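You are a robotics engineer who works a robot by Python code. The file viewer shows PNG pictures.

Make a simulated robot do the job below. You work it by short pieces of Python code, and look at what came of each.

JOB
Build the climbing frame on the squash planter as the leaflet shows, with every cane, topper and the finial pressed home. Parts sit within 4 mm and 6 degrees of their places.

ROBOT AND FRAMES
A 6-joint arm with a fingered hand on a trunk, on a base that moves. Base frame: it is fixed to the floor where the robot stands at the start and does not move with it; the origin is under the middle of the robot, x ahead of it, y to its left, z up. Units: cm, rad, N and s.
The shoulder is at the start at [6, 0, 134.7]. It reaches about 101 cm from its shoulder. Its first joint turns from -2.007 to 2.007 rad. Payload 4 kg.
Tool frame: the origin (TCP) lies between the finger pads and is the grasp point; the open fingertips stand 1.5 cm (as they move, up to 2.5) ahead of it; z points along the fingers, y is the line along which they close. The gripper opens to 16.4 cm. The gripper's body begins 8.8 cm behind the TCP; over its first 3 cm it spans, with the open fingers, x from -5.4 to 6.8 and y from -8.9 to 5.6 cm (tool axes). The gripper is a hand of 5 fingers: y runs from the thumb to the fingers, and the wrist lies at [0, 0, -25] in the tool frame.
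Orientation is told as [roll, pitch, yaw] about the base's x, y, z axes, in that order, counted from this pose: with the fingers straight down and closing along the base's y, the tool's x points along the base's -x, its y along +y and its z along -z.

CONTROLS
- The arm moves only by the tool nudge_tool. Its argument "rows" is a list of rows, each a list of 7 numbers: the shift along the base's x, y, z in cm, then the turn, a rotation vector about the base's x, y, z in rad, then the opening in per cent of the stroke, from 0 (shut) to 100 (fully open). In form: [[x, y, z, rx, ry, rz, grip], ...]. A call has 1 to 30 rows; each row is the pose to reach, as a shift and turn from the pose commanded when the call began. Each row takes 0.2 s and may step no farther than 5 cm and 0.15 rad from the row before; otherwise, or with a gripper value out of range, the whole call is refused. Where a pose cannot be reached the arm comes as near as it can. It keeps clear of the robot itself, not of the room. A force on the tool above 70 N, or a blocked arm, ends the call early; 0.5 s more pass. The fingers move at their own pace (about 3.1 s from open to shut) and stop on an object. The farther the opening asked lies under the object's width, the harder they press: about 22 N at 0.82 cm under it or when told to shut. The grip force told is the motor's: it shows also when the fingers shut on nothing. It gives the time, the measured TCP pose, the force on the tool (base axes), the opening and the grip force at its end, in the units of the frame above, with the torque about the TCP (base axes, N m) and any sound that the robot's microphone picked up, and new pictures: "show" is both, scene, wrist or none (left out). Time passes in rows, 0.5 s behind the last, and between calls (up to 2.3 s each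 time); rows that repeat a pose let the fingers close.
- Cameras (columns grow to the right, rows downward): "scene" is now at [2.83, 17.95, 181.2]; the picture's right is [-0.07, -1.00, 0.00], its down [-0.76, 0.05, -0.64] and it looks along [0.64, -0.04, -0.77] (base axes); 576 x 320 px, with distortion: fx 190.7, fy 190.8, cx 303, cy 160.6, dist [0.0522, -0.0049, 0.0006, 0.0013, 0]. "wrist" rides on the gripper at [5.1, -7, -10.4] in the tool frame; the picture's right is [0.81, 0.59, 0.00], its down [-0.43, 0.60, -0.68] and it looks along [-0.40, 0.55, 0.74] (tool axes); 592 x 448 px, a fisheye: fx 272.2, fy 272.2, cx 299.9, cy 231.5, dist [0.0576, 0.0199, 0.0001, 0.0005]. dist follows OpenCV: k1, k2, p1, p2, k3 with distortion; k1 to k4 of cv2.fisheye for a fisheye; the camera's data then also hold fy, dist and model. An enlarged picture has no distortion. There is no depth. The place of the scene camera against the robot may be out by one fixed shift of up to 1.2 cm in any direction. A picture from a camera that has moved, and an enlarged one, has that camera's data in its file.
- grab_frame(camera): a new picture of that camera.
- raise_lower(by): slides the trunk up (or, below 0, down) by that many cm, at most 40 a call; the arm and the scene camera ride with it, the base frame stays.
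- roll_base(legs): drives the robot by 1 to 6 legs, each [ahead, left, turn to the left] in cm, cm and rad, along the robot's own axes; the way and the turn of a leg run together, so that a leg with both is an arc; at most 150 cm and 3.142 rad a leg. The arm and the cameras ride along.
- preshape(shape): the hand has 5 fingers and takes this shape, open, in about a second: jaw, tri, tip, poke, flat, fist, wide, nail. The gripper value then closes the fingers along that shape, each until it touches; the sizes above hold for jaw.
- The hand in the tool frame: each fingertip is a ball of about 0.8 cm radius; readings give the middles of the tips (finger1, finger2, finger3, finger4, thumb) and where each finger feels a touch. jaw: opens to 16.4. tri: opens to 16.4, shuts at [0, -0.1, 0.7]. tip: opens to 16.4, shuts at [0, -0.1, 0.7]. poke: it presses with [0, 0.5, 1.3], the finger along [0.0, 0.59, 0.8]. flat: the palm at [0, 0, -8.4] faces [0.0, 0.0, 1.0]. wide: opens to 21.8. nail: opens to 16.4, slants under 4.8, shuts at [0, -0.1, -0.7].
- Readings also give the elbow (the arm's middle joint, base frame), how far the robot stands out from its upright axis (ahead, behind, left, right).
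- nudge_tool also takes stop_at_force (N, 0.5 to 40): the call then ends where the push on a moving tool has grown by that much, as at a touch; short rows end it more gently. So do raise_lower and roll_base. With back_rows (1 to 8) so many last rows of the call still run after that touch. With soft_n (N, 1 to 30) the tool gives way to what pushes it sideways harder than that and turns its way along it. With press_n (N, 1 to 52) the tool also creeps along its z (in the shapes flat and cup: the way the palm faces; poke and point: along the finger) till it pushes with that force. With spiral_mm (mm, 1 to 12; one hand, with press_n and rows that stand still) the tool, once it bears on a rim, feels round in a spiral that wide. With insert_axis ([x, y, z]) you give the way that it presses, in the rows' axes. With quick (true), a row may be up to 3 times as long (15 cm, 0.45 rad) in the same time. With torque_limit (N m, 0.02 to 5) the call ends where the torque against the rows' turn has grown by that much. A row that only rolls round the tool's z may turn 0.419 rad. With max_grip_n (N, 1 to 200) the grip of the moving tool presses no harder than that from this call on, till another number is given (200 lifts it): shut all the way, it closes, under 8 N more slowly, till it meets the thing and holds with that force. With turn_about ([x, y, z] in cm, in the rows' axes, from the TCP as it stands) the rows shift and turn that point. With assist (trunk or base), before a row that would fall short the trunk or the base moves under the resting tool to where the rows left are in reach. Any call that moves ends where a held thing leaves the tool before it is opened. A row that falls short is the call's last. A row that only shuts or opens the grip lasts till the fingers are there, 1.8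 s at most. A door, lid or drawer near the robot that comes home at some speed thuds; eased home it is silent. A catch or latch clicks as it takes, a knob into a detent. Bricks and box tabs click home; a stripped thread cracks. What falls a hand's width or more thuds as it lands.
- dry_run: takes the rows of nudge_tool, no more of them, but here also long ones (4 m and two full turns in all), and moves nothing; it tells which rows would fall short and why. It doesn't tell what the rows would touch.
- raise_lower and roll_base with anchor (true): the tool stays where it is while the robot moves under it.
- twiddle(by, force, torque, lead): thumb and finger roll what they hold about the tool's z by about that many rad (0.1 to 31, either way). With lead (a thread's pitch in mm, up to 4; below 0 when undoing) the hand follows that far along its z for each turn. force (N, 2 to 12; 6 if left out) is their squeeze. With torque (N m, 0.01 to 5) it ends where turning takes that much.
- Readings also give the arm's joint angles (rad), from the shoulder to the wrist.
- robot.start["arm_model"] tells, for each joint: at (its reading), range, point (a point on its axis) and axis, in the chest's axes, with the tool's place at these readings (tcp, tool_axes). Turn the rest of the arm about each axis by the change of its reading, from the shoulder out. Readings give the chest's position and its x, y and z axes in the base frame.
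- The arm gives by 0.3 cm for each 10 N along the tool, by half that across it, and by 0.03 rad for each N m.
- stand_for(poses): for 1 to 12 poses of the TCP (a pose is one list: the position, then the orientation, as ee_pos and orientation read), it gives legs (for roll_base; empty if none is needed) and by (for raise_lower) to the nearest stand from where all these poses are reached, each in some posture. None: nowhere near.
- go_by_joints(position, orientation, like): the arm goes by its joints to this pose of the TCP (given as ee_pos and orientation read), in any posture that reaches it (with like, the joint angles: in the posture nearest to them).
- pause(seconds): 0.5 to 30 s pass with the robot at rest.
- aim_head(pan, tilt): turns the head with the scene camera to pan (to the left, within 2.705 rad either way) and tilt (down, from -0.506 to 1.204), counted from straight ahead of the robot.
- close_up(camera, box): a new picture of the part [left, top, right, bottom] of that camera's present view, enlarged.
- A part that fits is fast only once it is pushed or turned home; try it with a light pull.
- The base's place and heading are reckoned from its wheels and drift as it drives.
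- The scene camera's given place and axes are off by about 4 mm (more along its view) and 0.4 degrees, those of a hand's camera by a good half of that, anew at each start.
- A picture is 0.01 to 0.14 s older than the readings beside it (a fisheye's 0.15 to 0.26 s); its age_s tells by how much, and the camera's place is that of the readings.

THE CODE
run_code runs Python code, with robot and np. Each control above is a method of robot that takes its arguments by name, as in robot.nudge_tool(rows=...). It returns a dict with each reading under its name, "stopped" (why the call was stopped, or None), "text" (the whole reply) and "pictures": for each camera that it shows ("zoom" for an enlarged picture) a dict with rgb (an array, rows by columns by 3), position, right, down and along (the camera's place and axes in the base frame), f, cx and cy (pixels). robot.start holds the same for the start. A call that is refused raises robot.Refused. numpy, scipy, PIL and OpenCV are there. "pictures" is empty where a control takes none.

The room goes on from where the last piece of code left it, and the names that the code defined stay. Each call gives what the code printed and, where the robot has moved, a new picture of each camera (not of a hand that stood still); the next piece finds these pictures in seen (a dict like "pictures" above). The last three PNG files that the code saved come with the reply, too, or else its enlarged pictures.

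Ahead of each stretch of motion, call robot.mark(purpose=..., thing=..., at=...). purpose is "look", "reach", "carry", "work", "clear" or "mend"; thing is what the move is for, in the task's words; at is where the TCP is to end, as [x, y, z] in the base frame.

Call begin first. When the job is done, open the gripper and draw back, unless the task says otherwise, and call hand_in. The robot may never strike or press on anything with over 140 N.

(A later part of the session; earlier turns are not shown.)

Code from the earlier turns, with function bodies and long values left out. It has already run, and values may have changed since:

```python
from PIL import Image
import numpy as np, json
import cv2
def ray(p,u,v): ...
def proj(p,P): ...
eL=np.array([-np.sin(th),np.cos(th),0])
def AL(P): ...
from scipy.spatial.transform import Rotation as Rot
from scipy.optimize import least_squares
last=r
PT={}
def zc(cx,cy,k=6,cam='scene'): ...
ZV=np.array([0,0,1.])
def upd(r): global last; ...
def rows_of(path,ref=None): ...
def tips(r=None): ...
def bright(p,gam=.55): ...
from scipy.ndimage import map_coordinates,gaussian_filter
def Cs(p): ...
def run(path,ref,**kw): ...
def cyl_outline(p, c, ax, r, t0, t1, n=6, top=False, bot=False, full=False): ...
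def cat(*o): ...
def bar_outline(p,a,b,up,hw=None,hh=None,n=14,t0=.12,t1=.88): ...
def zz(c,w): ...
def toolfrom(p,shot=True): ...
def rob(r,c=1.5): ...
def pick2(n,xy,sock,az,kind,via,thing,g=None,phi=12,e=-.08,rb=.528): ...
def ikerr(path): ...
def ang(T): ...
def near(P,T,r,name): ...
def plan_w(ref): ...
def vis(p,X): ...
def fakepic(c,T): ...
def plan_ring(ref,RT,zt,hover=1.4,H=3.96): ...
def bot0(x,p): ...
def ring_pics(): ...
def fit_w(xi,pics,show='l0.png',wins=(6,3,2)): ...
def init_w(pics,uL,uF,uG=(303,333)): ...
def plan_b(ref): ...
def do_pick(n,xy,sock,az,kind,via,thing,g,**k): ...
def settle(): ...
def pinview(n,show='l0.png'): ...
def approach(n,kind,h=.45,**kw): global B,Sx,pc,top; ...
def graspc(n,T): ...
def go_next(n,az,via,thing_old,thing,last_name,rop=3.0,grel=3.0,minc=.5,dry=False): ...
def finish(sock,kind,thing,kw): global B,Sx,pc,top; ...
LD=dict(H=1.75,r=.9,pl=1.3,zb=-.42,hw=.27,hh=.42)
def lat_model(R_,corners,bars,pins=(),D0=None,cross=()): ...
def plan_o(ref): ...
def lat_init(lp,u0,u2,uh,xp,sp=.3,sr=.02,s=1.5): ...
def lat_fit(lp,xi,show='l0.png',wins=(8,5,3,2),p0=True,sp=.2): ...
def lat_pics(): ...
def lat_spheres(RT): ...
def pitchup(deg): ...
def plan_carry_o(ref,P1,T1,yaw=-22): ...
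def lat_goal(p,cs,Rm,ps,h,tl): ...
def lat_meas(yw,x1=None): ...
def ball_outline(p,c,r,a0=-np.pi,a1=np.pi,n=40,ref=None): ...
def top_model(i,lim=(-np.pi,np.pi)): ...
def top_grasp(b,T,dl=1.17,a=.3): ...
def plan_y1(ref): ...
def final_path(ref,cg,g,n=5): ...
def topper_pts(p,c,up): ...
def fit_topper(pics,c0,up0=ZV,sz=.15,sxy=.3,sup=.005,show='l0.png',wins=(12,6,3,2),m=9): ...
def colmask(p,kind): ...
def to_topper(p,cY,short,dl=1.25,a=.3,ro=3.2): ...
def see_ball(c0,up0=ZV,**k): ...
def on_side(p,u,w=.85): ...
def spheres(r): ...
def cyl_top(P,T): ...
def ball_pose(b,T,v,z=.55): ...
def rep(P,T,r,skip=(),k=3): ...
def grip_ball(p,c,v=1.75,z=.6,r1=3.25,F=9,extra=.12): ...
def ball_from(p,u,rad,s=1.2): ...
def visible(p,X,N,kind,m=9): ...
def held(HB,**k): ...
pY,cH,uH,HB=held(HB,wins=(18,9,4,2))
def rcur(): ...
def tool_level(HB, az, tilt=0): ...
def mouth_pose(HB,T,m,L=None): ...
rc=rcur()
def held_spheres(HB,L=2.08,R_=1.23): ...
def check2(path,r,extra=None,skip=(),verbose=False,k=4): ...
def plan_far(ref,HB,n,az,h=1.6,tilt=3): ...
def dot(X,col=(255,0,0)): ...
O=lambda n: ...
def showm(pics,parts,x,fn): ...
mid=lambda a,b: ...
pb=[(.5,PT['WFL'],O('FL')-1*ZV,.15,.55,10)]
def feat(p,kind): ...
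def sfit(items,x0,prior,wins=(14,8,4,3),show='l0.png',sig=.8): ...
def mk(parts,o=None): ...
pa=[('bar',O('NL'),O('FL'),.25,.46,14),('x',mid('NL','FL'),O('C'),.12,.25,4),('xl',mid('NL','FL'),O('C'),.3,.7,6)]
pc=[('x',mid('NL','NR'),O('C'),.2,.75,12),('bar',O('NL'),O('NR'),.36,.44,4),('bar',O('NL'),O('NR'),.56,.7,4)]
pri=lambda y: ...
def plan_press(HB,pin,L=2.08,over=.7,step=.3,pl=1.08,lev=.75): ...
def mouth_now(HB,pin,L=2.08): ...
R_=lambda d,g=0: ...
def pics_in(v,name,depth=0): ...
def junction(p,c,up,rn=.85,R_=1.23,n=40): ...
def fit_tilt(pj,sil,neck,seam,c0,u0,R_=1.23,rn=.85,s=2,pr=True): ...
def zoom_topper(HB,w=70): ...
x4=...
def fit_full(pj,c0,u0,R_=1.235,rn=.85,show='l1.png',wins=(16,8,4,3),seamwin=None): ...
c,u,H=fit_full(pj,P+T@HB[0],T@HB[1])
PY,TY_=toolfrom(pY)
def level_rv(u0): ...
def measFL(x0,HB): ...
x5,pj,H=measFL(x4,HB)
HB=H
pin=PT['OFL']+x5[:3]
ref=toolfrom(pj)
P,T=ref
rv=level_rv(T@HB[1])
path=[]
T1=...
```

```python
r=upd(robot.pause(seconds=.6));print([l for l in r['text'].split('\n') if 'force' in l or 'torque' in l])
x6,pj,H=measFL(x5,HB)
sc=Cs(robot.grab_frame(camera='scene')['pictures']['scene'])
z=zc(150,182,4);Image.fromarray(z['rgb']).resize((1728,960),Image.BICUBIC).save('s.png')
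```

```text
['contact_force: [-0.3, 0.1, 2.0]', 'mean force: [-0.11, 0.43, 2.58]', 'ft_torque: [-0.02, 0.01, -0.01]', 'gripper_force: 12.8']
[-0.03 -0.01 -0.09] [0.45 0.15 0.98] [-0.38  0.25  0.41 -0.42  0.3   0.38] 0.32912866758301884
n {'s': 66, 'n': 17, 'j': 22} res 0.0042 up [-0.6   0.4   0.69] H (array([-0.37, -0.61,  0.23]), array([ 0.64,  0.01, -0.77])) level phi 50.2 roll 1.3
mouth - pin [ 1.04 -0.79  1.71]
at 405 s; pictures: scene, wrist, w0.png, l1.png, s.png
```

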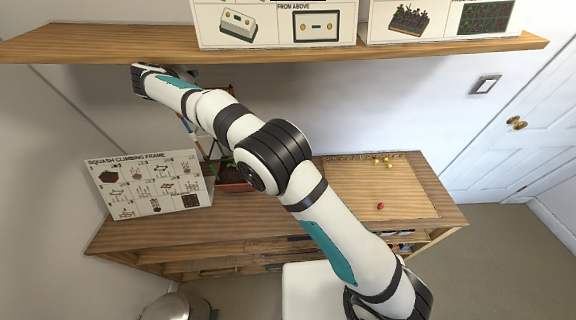

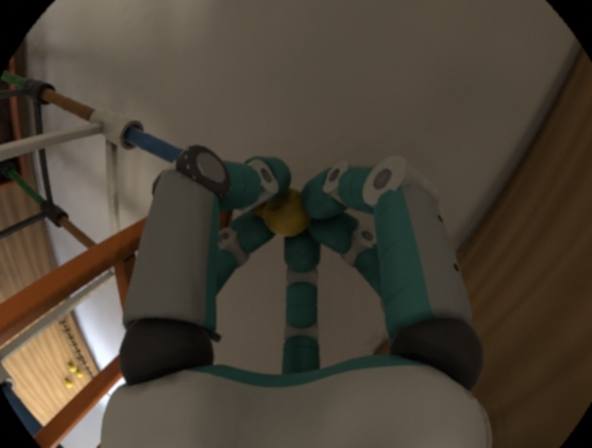

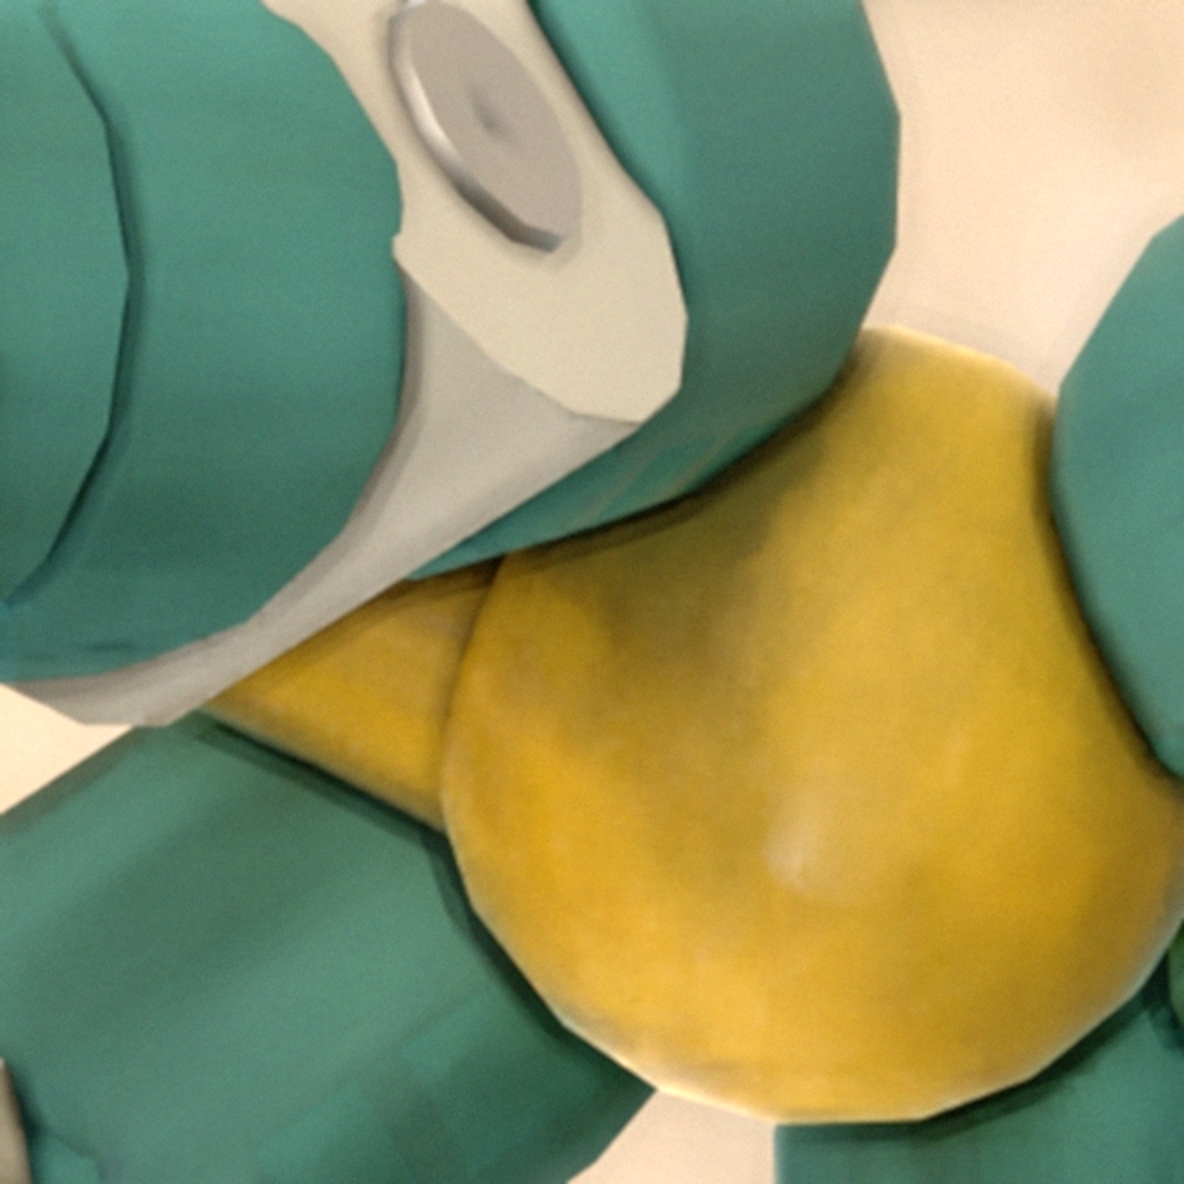

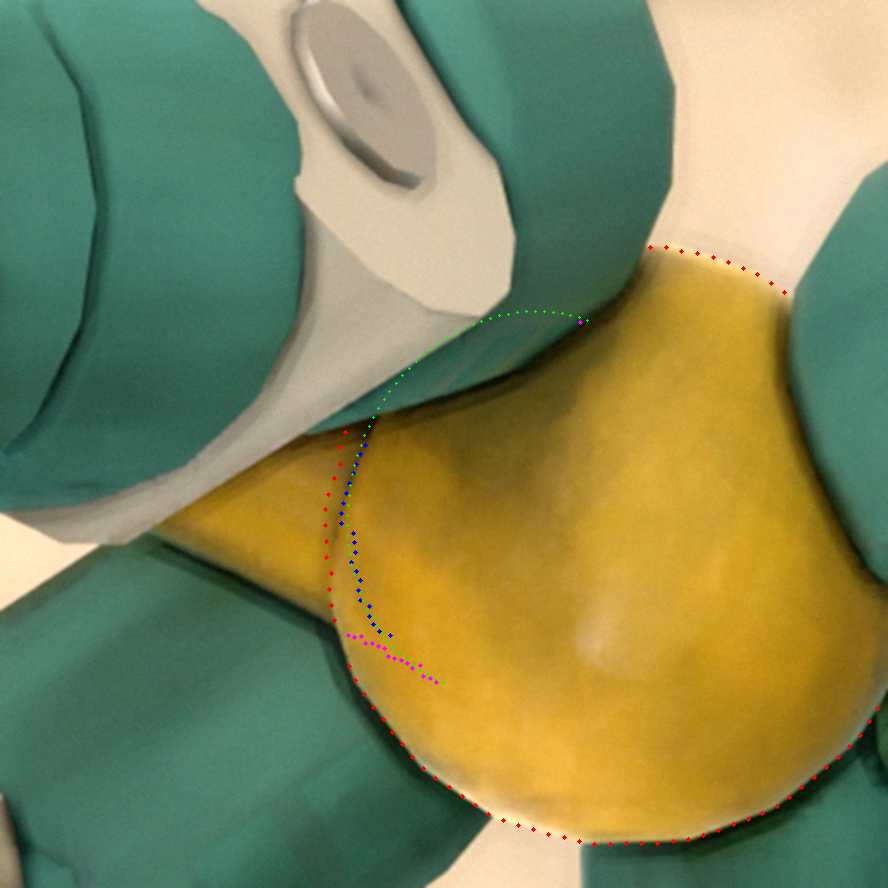

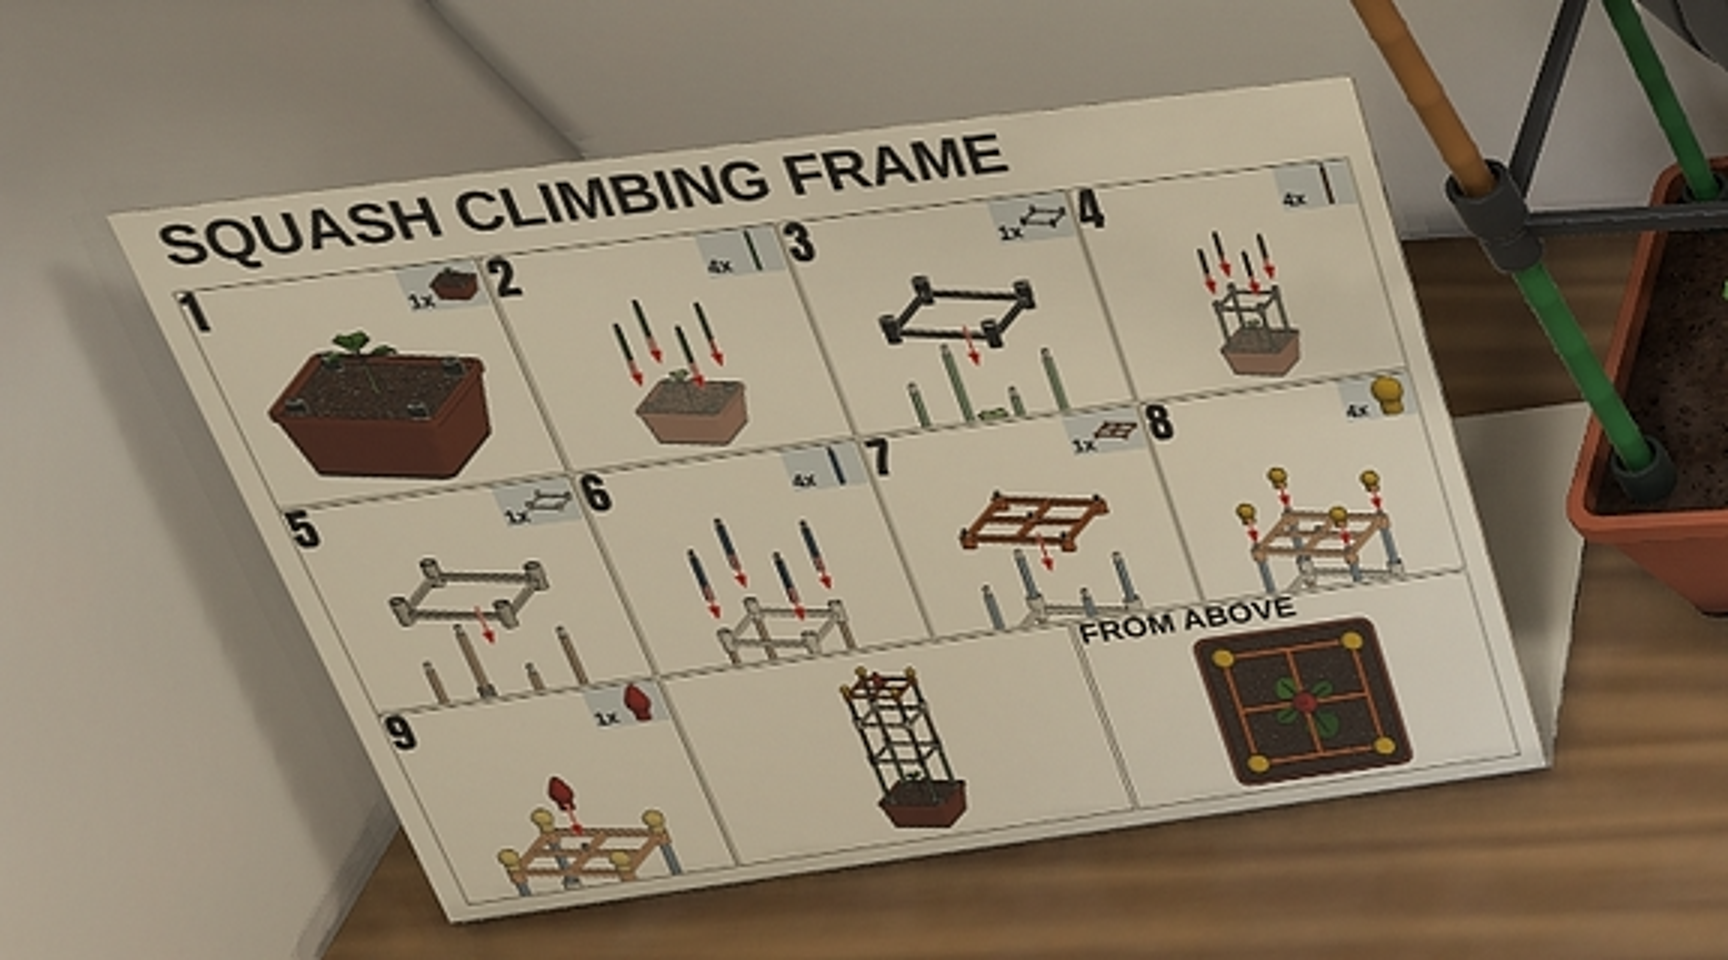

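```python
P,T=toolfrom(pj);c,u,H=fit_full(pj,P+T@H[0],T@HB[1],wins=(8,5,4,3));print('mouth - pin',AL(c-2.08*u-PT['OFL']-x6[:3]))
z=zc(182,178,9);Image.fromarray(z['rgb']).resize((1152,640),Image.BICUBIC).save('s.png')
z=zc(134,205,9);Image.fromarray(z['rgb']).resize((1152,640),Image.BICUBIC).save('s2.png')
```

```text
n {'s': 52, 'n': 14, 'j': 19} res 0.0032 up [-0.06  0.03  1.  ] H (array([-0.36, -0.63,  0.22]), array([ 0.59,  0.66, -0.45])) level phi 26.9 roll 48.2
mouth - pin [-0.1  -0.01  1.07]
at 405 s; pictures: l1.png, s.png, s2.png
```

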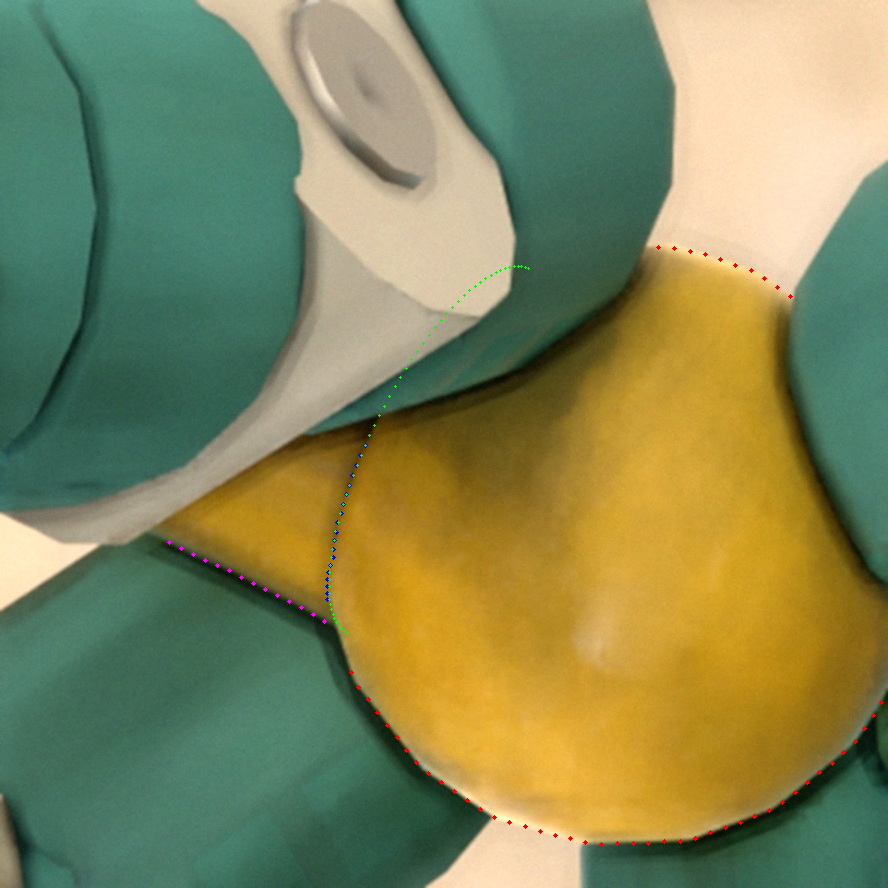

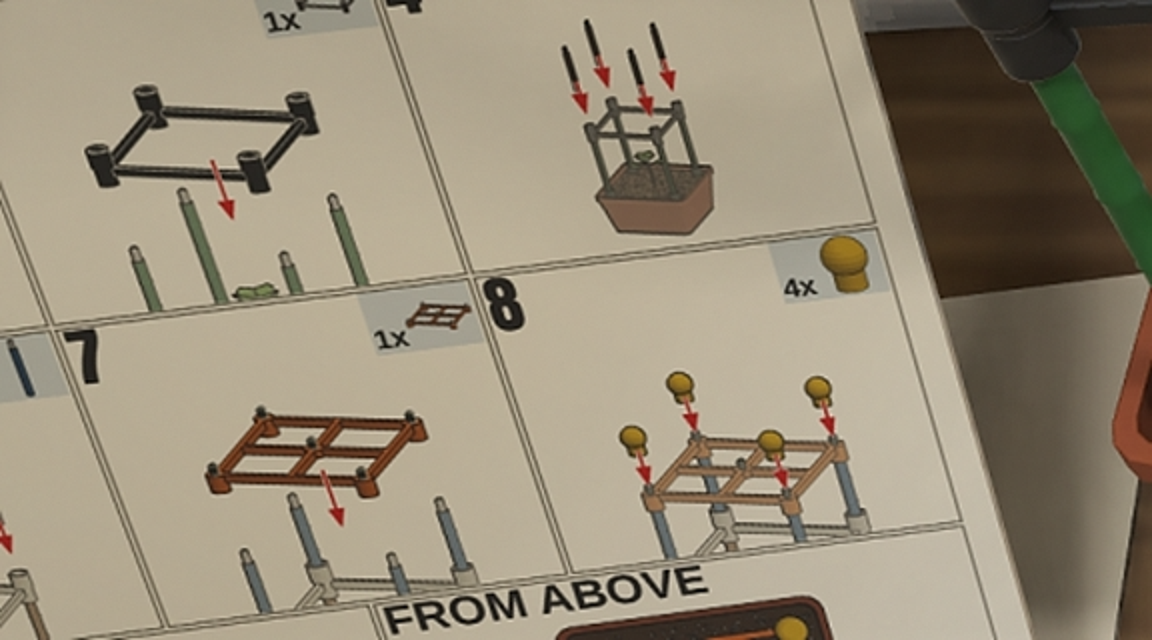

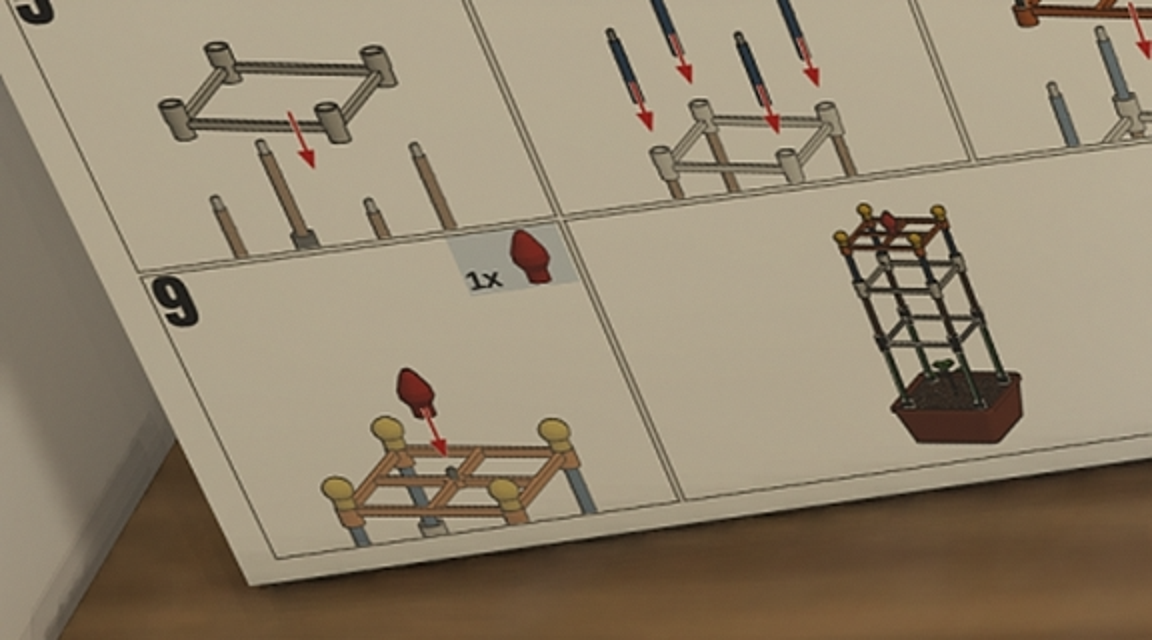

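```python
za=zz((85,270),150);zb_=zz((120,140),130);zc_=zz((95,385),120);zd=zz((228,228),60);ze=zz((40,310),80)
pa2=[('bar',O('NL'),O('FL'),.25,.45,12),('xl',O('NL'),O('FL'),.5,.6,0),('x',mid('NL','FL'),O('C'),.1,.2,3),('xl',mid('NL','FL'),O('C'),.25,.5,5)]
pa2=[p_ for p_ in pa2 if p_[5]>0]
out=[]
for p_ in (za,zd,ze,zc_):
    img=bright(p_,.6)['rgb'].copy()
    parts=[('bar',O('NL'),O('FL'),.05,.95,40),('bar',O('FL'),O('FR'),.05,.95,40),('bar',O('NL'),O('NR'),.05,.95,30),('bar',O('NR'),O('FR'),.05,.95,30),('x',mid('NL','FL'),mid('NR','FR'),.03,.97,40),('x',mid('NL','NR'),mid('FL','FR'),.03,.97,40),('pin',O('FR'),0,0,0,0),('pin',O('C'),0,0,0,0),('pin',O('FL'),0,0,0,0)]
    X,N=mk(parts)(x6,p_);k=((X-p_['position'])@p_['along'])>1
    for a in proj(p_,X[k]): 
        if np.abs(a).max()<5000: cv2.circle(img,tuple(np.round(a).astype(int).tolist()),1,(0,255,0),-1)
    out.append(cv2.resize(img,(592,592)))
Image.fromarray(np.vstack([np.hstack(out[:2]),np.hstack(out[2:])])).save('w.png')
```

```text
at 405 s; pictures: w.png
```

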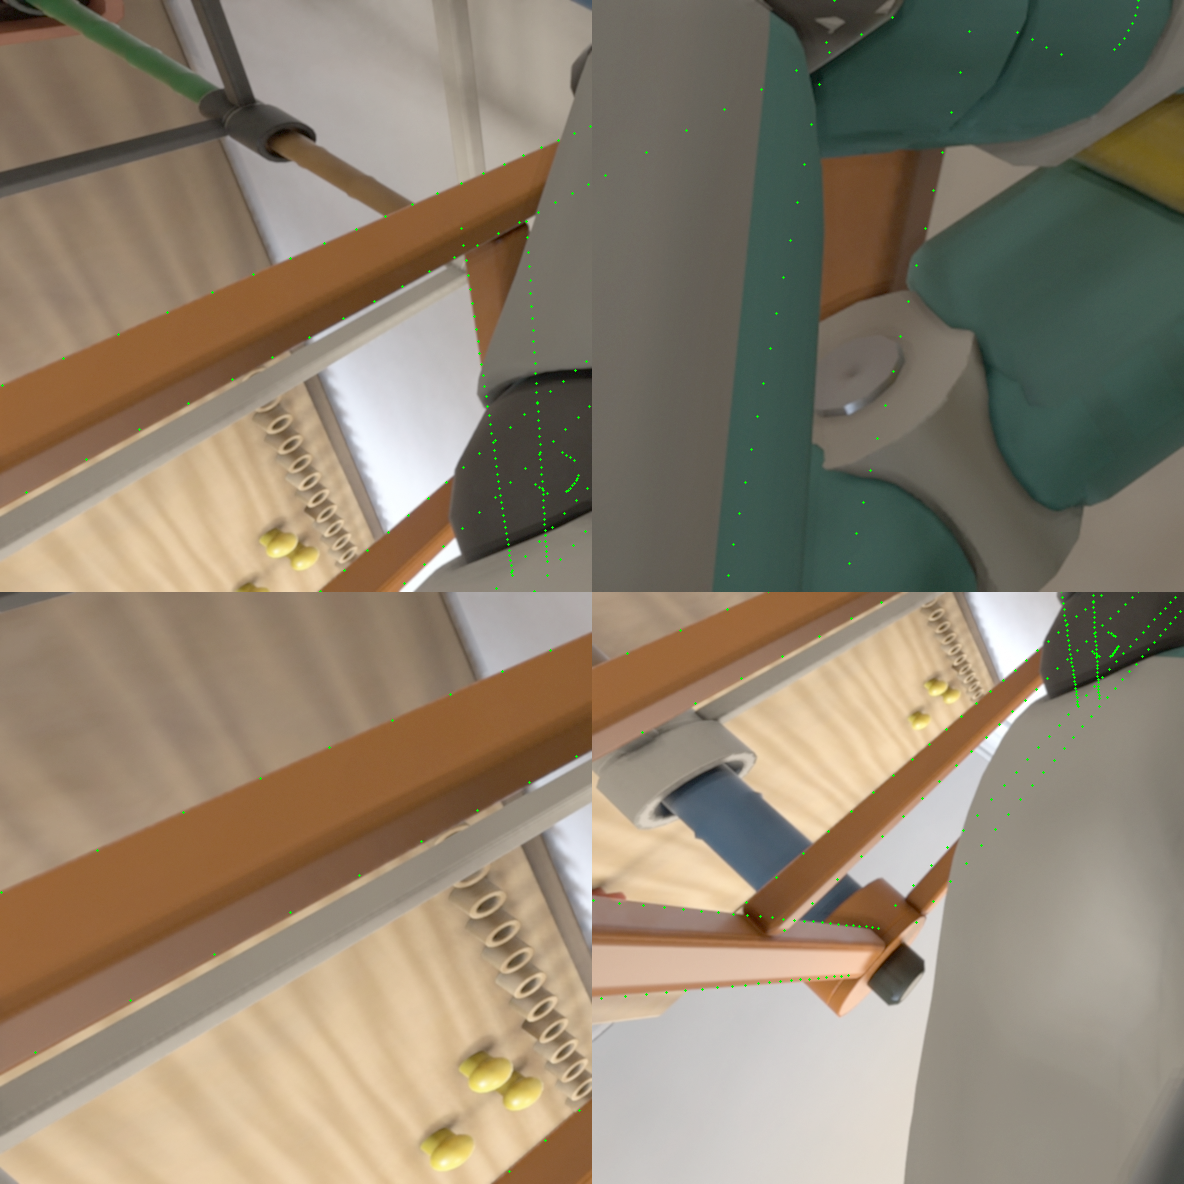

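```python
def mk(parts,o=None):
    o=PT['OFL'] if o is None else o
    def m(x,p):
        Rm=Rot.from_rotvec(x[3:6]).as_matrix();W=lambda X:o+x[:3]+Rm@(X-o);up=Rm@ZV;out=[]
        for kind,a,b,t0,t1,n in parts:
            if isinstance(kind,str) and kind[0] in 'bx':
                zb,hw,hh=x[9:12] if kind[0]=='b' else x[6:9]
                X,N=bar_outline(p,W(a+zb*ZV),W(b+zb*ZV),up,hw,hh,n=n,t0=t0,t1=t1);d=(proj(p,X+.01*N)-proj(p,X))
                k={'l':d[:,0]<0,'R':d[:,0]>0,'u':d[:,1]<0,'d':d[:,1]>0}.get(kind[-1],d[:,0]<1e9);out.append((X[k],N[k]))
            elif kind=='pin':
                c=W(a);t=cyl_outline(p,c,up,.24,0,LD['pl'],n=0,top=True);out+=[cyl_outline(p,c,up,.36,0.35,LD['pl']-.1,n=4),(t[0][2:10],t[1][2:10])]
            else:
                A_,B_=W(a),W(b);l=np.linalg.norm(B_-A_);out.append(cyl_outline(p,A_,(B_-A_)/l,kind,t0*l,t1*l,n=n))
        return cat(*out)
    return m
qa_=[('bar',O('NL'),O('FL'),.25,.45,14),('bu',O('NL'),O('FL'),.46,.6,6),('x',mid('NL','FL'),O('C'),.08,.14,2),('xl',mid('NL','FL'),O('C'),.18,.45,6)]
qc_=[('x',mid('NL','NR'),O('C'),.2,.75,12),('bar',O('NL'),O('NR'),.3,.44,8),('bd',O('NL'),O('NR'),.5,.8,8),('xl',O('NR'),O('FR'),.15,.25,3)]
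qd_=[('bR',O('FL'),O('FR'),.17,.22,4)]
for nm,its in dict(lat=[(za,mk(qa_),'o'),(zc_,mk(qc_[:3]),'o'),(zc_,mk([('pin',O('NR'),0,0,0,0)]),'k'),(zd,mk(qd_),'o')],nopin=[(za,mk(qa_),'o'),(zc_,mk(qc_[:3]),'o'),(zd,mk(qd_),'o')]).items():
  for sd_ in (.02,.1):
    xx,e,sd=sfit(its,x6,lambda y:np.r_[(y[:3]-x6[:3])/.5,y[3:6]/.02,(y[6:]-np.array([-.4,.25,.41,-.45,.26,.43]))/sd_],wins=(14,10,6,3))
    print(nm,AL(xx[:3]),AL(xx[3:6])*100,xx[6:],round(e,2),sd[:3],'mouth - pin',AL(c-2.08*u-PT['OFL']-xx[:3]))
```

```text
lat [-0.02 -0.08 -0.12] [0.75 0.5  0.79] [-0.39  0.24  0.42 -0.46  0.29  0.39] 0.39 [0.02 0.02 0.02] mouth - pin [-0.11  0.06  1.1 ]
lat [ 0.   -0.12 -0.18] [0.27 0.46 0.65] [-0.37  0.24  0.42 -0.42  0.29  0.39] 0.35 [0.01 0.02 0.04] mouth - pin [-0.14  0.1   1.16]
nopin [ 0.01 -0.15 -0.15] [0.19 0.68 0.11] [-0.4   0.24  0.41 -0.45  0.25  0.42] 0.29 [0.01 0.02 0.02] mouth - pin [-0.15  0.12  1.14]
nopin [ 0.01 -0.15 -0.16] [0.12 0.69 0.12] [-0.41  0.24  0.42 -0.45  0.26  0.42] 0.28 [0.03 0.02 0.07] mouth - pin [-0.15  0.13  1.14]
at 405 s; pictures: l0.png
```

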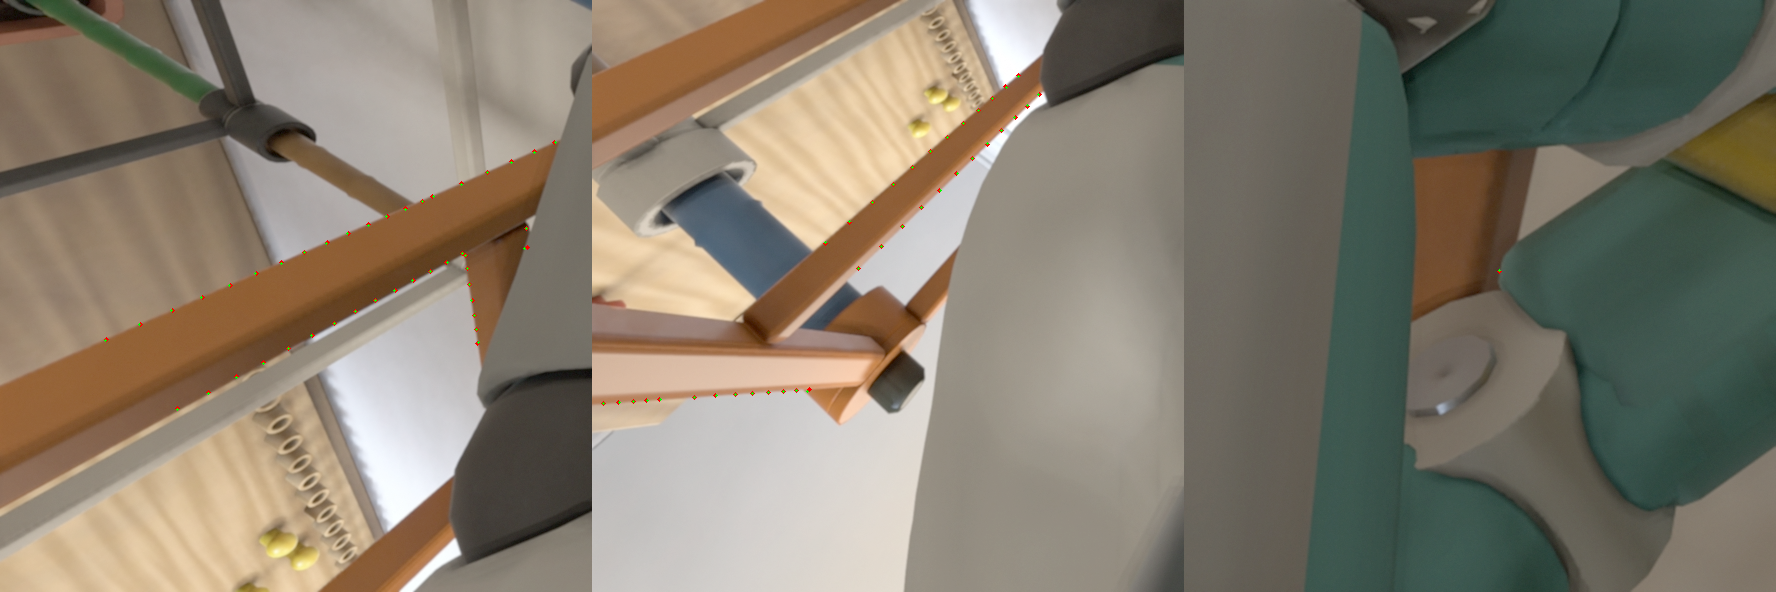

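```python
x7=xx.copy();HB=(H[0]-np.array([.06,.08,-.04]),H[1]);pin=PT['OFL']+x7[:3]
ref=toolfrom(pj);P,T=ref;rv=level_rv(T@HB[1]);T1=Rot.from_rotvec(-rv*.35).as_matrix()@T
P1=mouth_pose(HB,T1,pin+1.45*ZV)
path=[(P+(P1-P)*np.array([.4,.4,1]),T1,0),(P1,T1,0)]
print(np.round(rows_of(path,ref),3),AL(P1-P));check2(path,rc,None,verbose=True)
run(path,ref);settle();mouth_now(HB,pin);print([l for l in last['text'].split('\n') if 'force' in l or 'torque' in l])
def measFL(x0,HB):
    za=zz((85,270),150);zc_=zz((95,385),120)
    xx,e,sd=sfit([(za,mk(qa_),'o'),(zc_,mk(qc_[:3]),'o')],x0,lambda y:np.r_[(y[:3]-x0[:3])/.5,y[3:6]/.02,(y[6:]-np.array([-.4,.24,.42,-.45,.255,.42]))/.01],wins=(24,14,8,4,3))
    print(AL(xx[:3]),AL(xx[3:6])*100,xx[6:],e)
    pj=zoom_topper(HB,76);P,T=toolfrom(pj);c,u,H=fit_full(pj,P+T@HB[0],T@HB[1],wins=(10,6,4,3));print('mouth - pin',AL(c-2.08*u-PT['OFL']-xx[:3]));return xx,pj,H
x8,pj,H=measFL(x7,HB)
```

```text
[[ 0.05 -0.02  0.41 -0.   -0.02  0.    0.  ]
 [ 0.12 -0.05  0.41 -0.   -0.02  0.    0.  ]] [ 0.09 -0.1   0.41]
0 [ 91.84  46.59 136.79] [-0.83  0.76  0.92  2.05 -0.72 -1.19] [(-0.0, 'shelf'), (0.3, 'cyl'), (0.8, 'LpFL')]
1 [ 91.89  46.54 136.79] [-0.83  0.76  0.92  2.05 -0.72 -1.19] [(-0.1, 'shelf'), (0.3, 'cyl'), (0.8, 'LpFL')]
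rows 2 max dq 0.03 ik 0.0 [('shelf', (-0.06, 1)), ('cyl', (0.35, 1)), ('LpFL', (0.79, 1)), ('Lc1', (1.29, 0))]
t 405.3 stopped None tipsC [ 91.94  46.76 136.72] F(A,L,z) [-0.18 -0.14 -0.3 ] w 3.54 gf 9.0 q [-0.84  0.77  0.92  2.04 -0.73 -1.19]
    touch: [[0.84, -0.54, 0.16], -, [-0.67, 0.42, 0.18], [-1.72, -0.75, 0.36], [-0.2, -1.91, 0.41]]
    joints allow a turn about the tool's z of: [4.189, -1.745]
mouth - pin [0.05 0.26 1.36] up [-0.08  0.04  1.  ]
['contact_force: [-0.1, -0.9, -0.3]', 'mean force: [0.04, -0.09, 0.18]', 'ft_torque: [0.0, 0.0, -0.02]', 'gripper_force: 8.9']
[-0.24  0.53  0.26] [ 2.96 -1.07  2.84] [-0.4   0.23  0.42 -0.45  0.23  0.41] 0.3703880208193044
n {'s': 60, 'n': 14, 'j': 20} res 0.0032 up [-0.05  0.02  1.  ] H (array([-0.44, -0.67,  0.33]), array([ 0.58,  0.69, -0.43])) level phi 25.2 roll 49.9
mouth - pin [ 0.38 -0.42  0.87]
at 406 s; pictures: scene, wrist, l0.png, w0.png, l1.png
```

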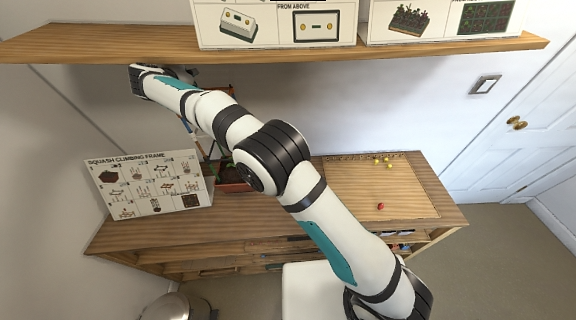

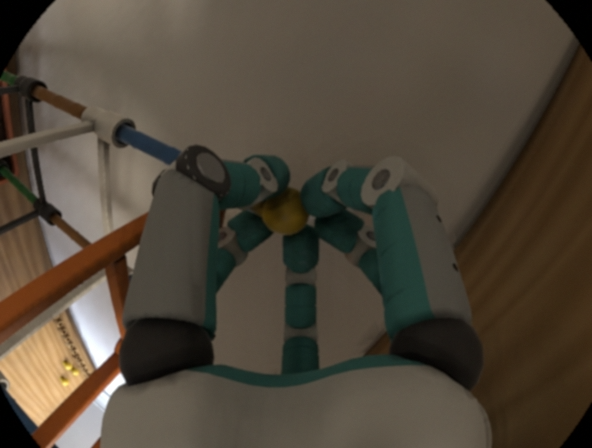

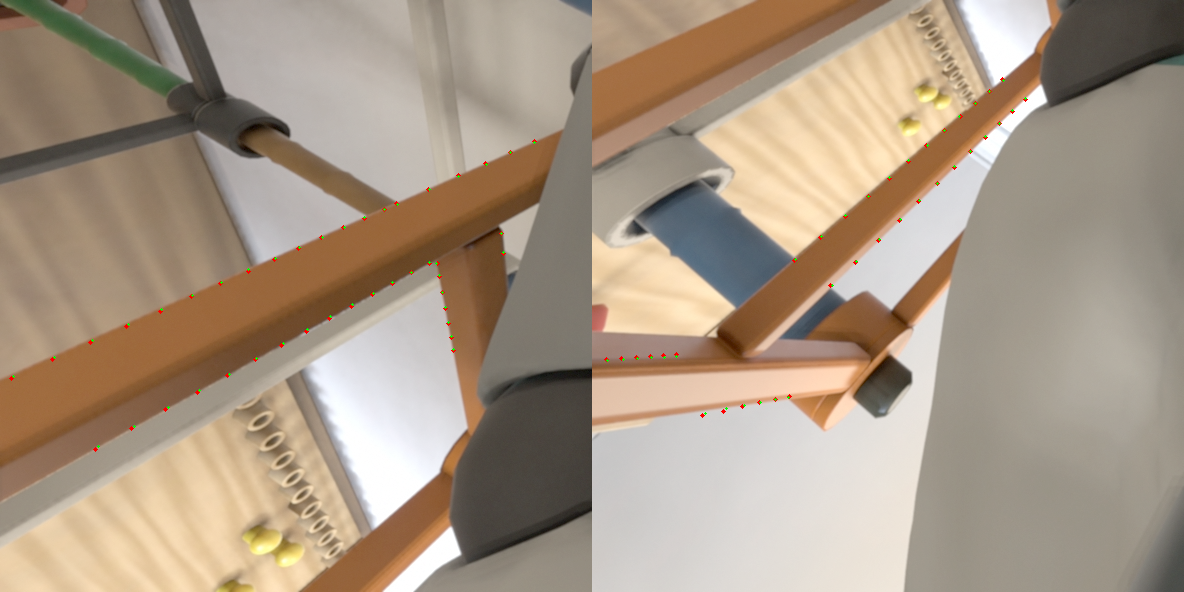

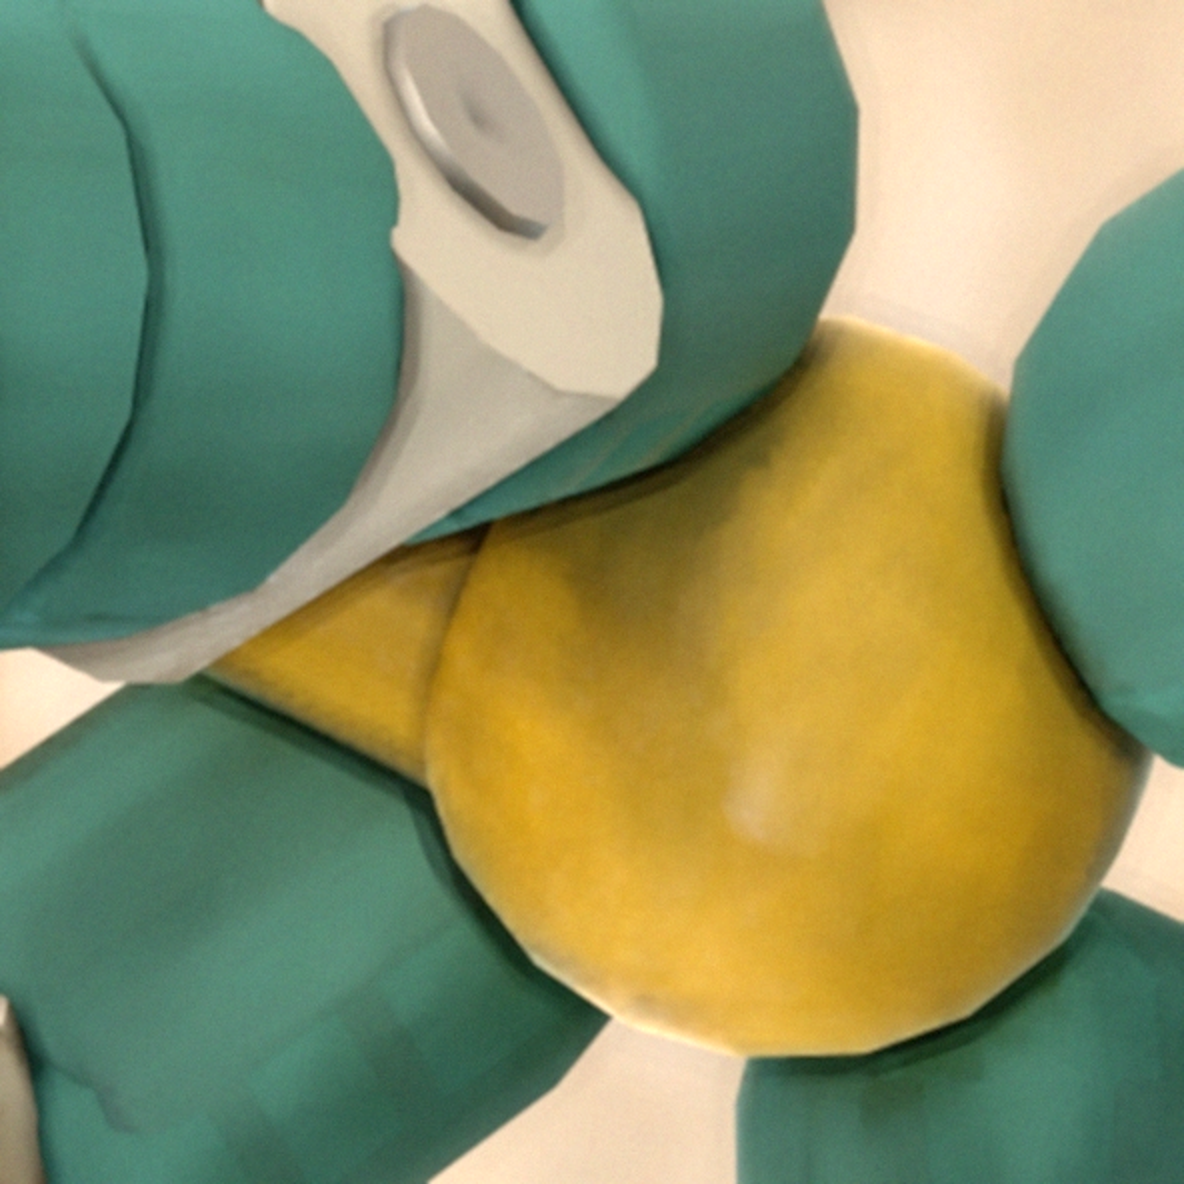

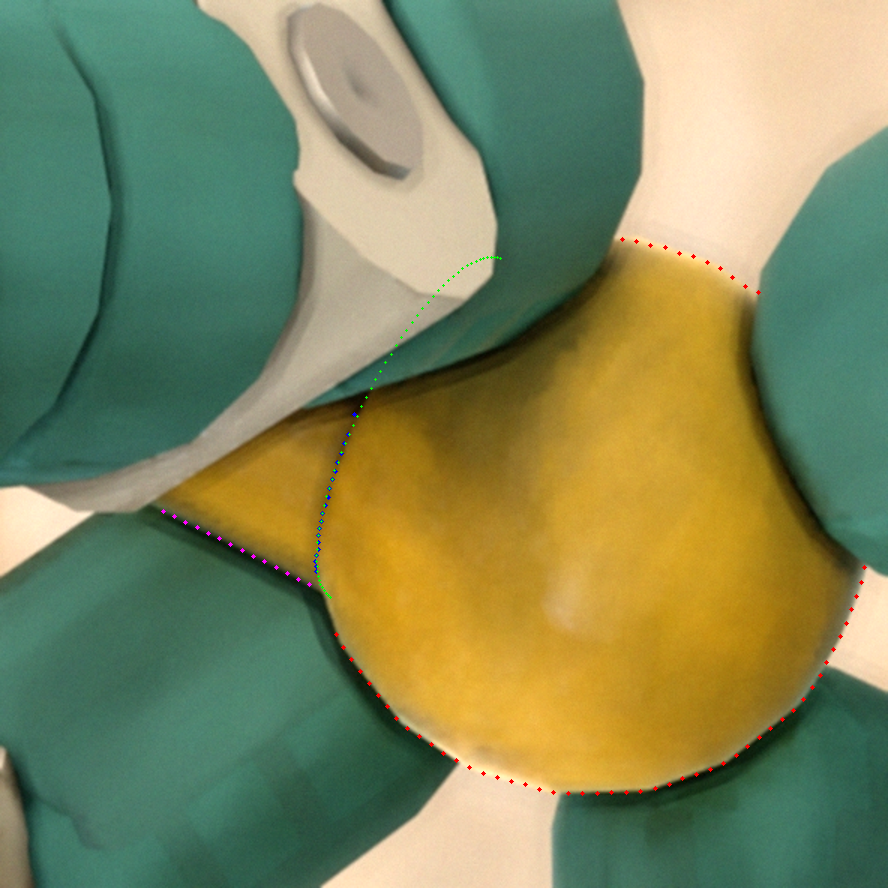

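```python
za=zz((85,270),150);zc_=zz((95,385),120);zd=zz((228,228),60)
qc_=[('x',mid('NL','NR'),O('C'),.2,.8,14),('bd',O('NL'),O('NR'),.3,.8,14)]
qa_=[('bar',O('NL'),O('FL'),.25,.45,14),('bu',O('NL'),O('FL'),.46,.6,6),('x',mid('NL','FL'),O('C'),.08,.18,3),('xl',mid('NL','FL'),O('C'),.22,.65,8)]
qd_=[('bR',O('FL'),O('FR'),.115,.15,5)]
P,T=toolfrom(pj);c=P+T@H[0];u=T@H[1]
for nm,its in dict(lat=[(za,mk(qa_),'o'),(zc_,mk(qc_),'o'),(zc_,mk([('pin',O('NR'),0,0,0,0)]),'k'),(zd,mk(qd_),'o')],nopin=[(za,mk(qa_),'o'),(zc_,mk(qc_),'o'),(zd,mk(qd_),'o')]).items():
  for sd_ in (.005,.03):
    xx,e,sd=sfit(its,x7,lambda y:np.r_[(y[:3]-x7[:3])/.5,y[3:6]/.02,(y[6:]-np.array([-.4,.24,.42,-.45,.255,.42]))/sd_],wins=(24,14,10,6,3),show=nm+'.png')
    print(nm,AL(xx[:3]),AL(xx[3:6])*100,xx[6:],round(e,2),sd[:3],'mouth - pin',AL(c-2.08*u-PT['OFL']-xx[:3]))
```

```text
lat [-0.04  0.13 -0.09] [ 1.23 -0.09  1.29] [-0.4   0.24  0.42 -0.45  0.25  0.41] 0.36 [0.01 0.01 0.01] mouth - pin [ 0.18 -0.01  1.22]
lat [ 0.01  0.07 -0.16] [ 0.43 -0.14  1.  ] [-0.4   0.25  0.42 -0.41  0.3   0.38] 0.32 [0.02 0.02 0.03] mouth - pin [0.14 0.05 1.28]
nopin [ 0.01 -0.   -0.14] [ 0.61 -0.16  0.41] [-0.4   0.24  0.42 -0.45  0.25  0.42] 0.31 [0.02 0.02 0.01] mouth - pin [0.13 0.12 1.27]
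nopin [ 0.03  0.03 -0.19] [0.04 0.21 0.61] [-0.43  0.24  0.42 -0.42  0.26  0.42] 0.26 [0.02 0.02 0.03] mouth - pin [0.11 0.09 1.31]
at 406 s; pictures: lat.png, nopin.png
```

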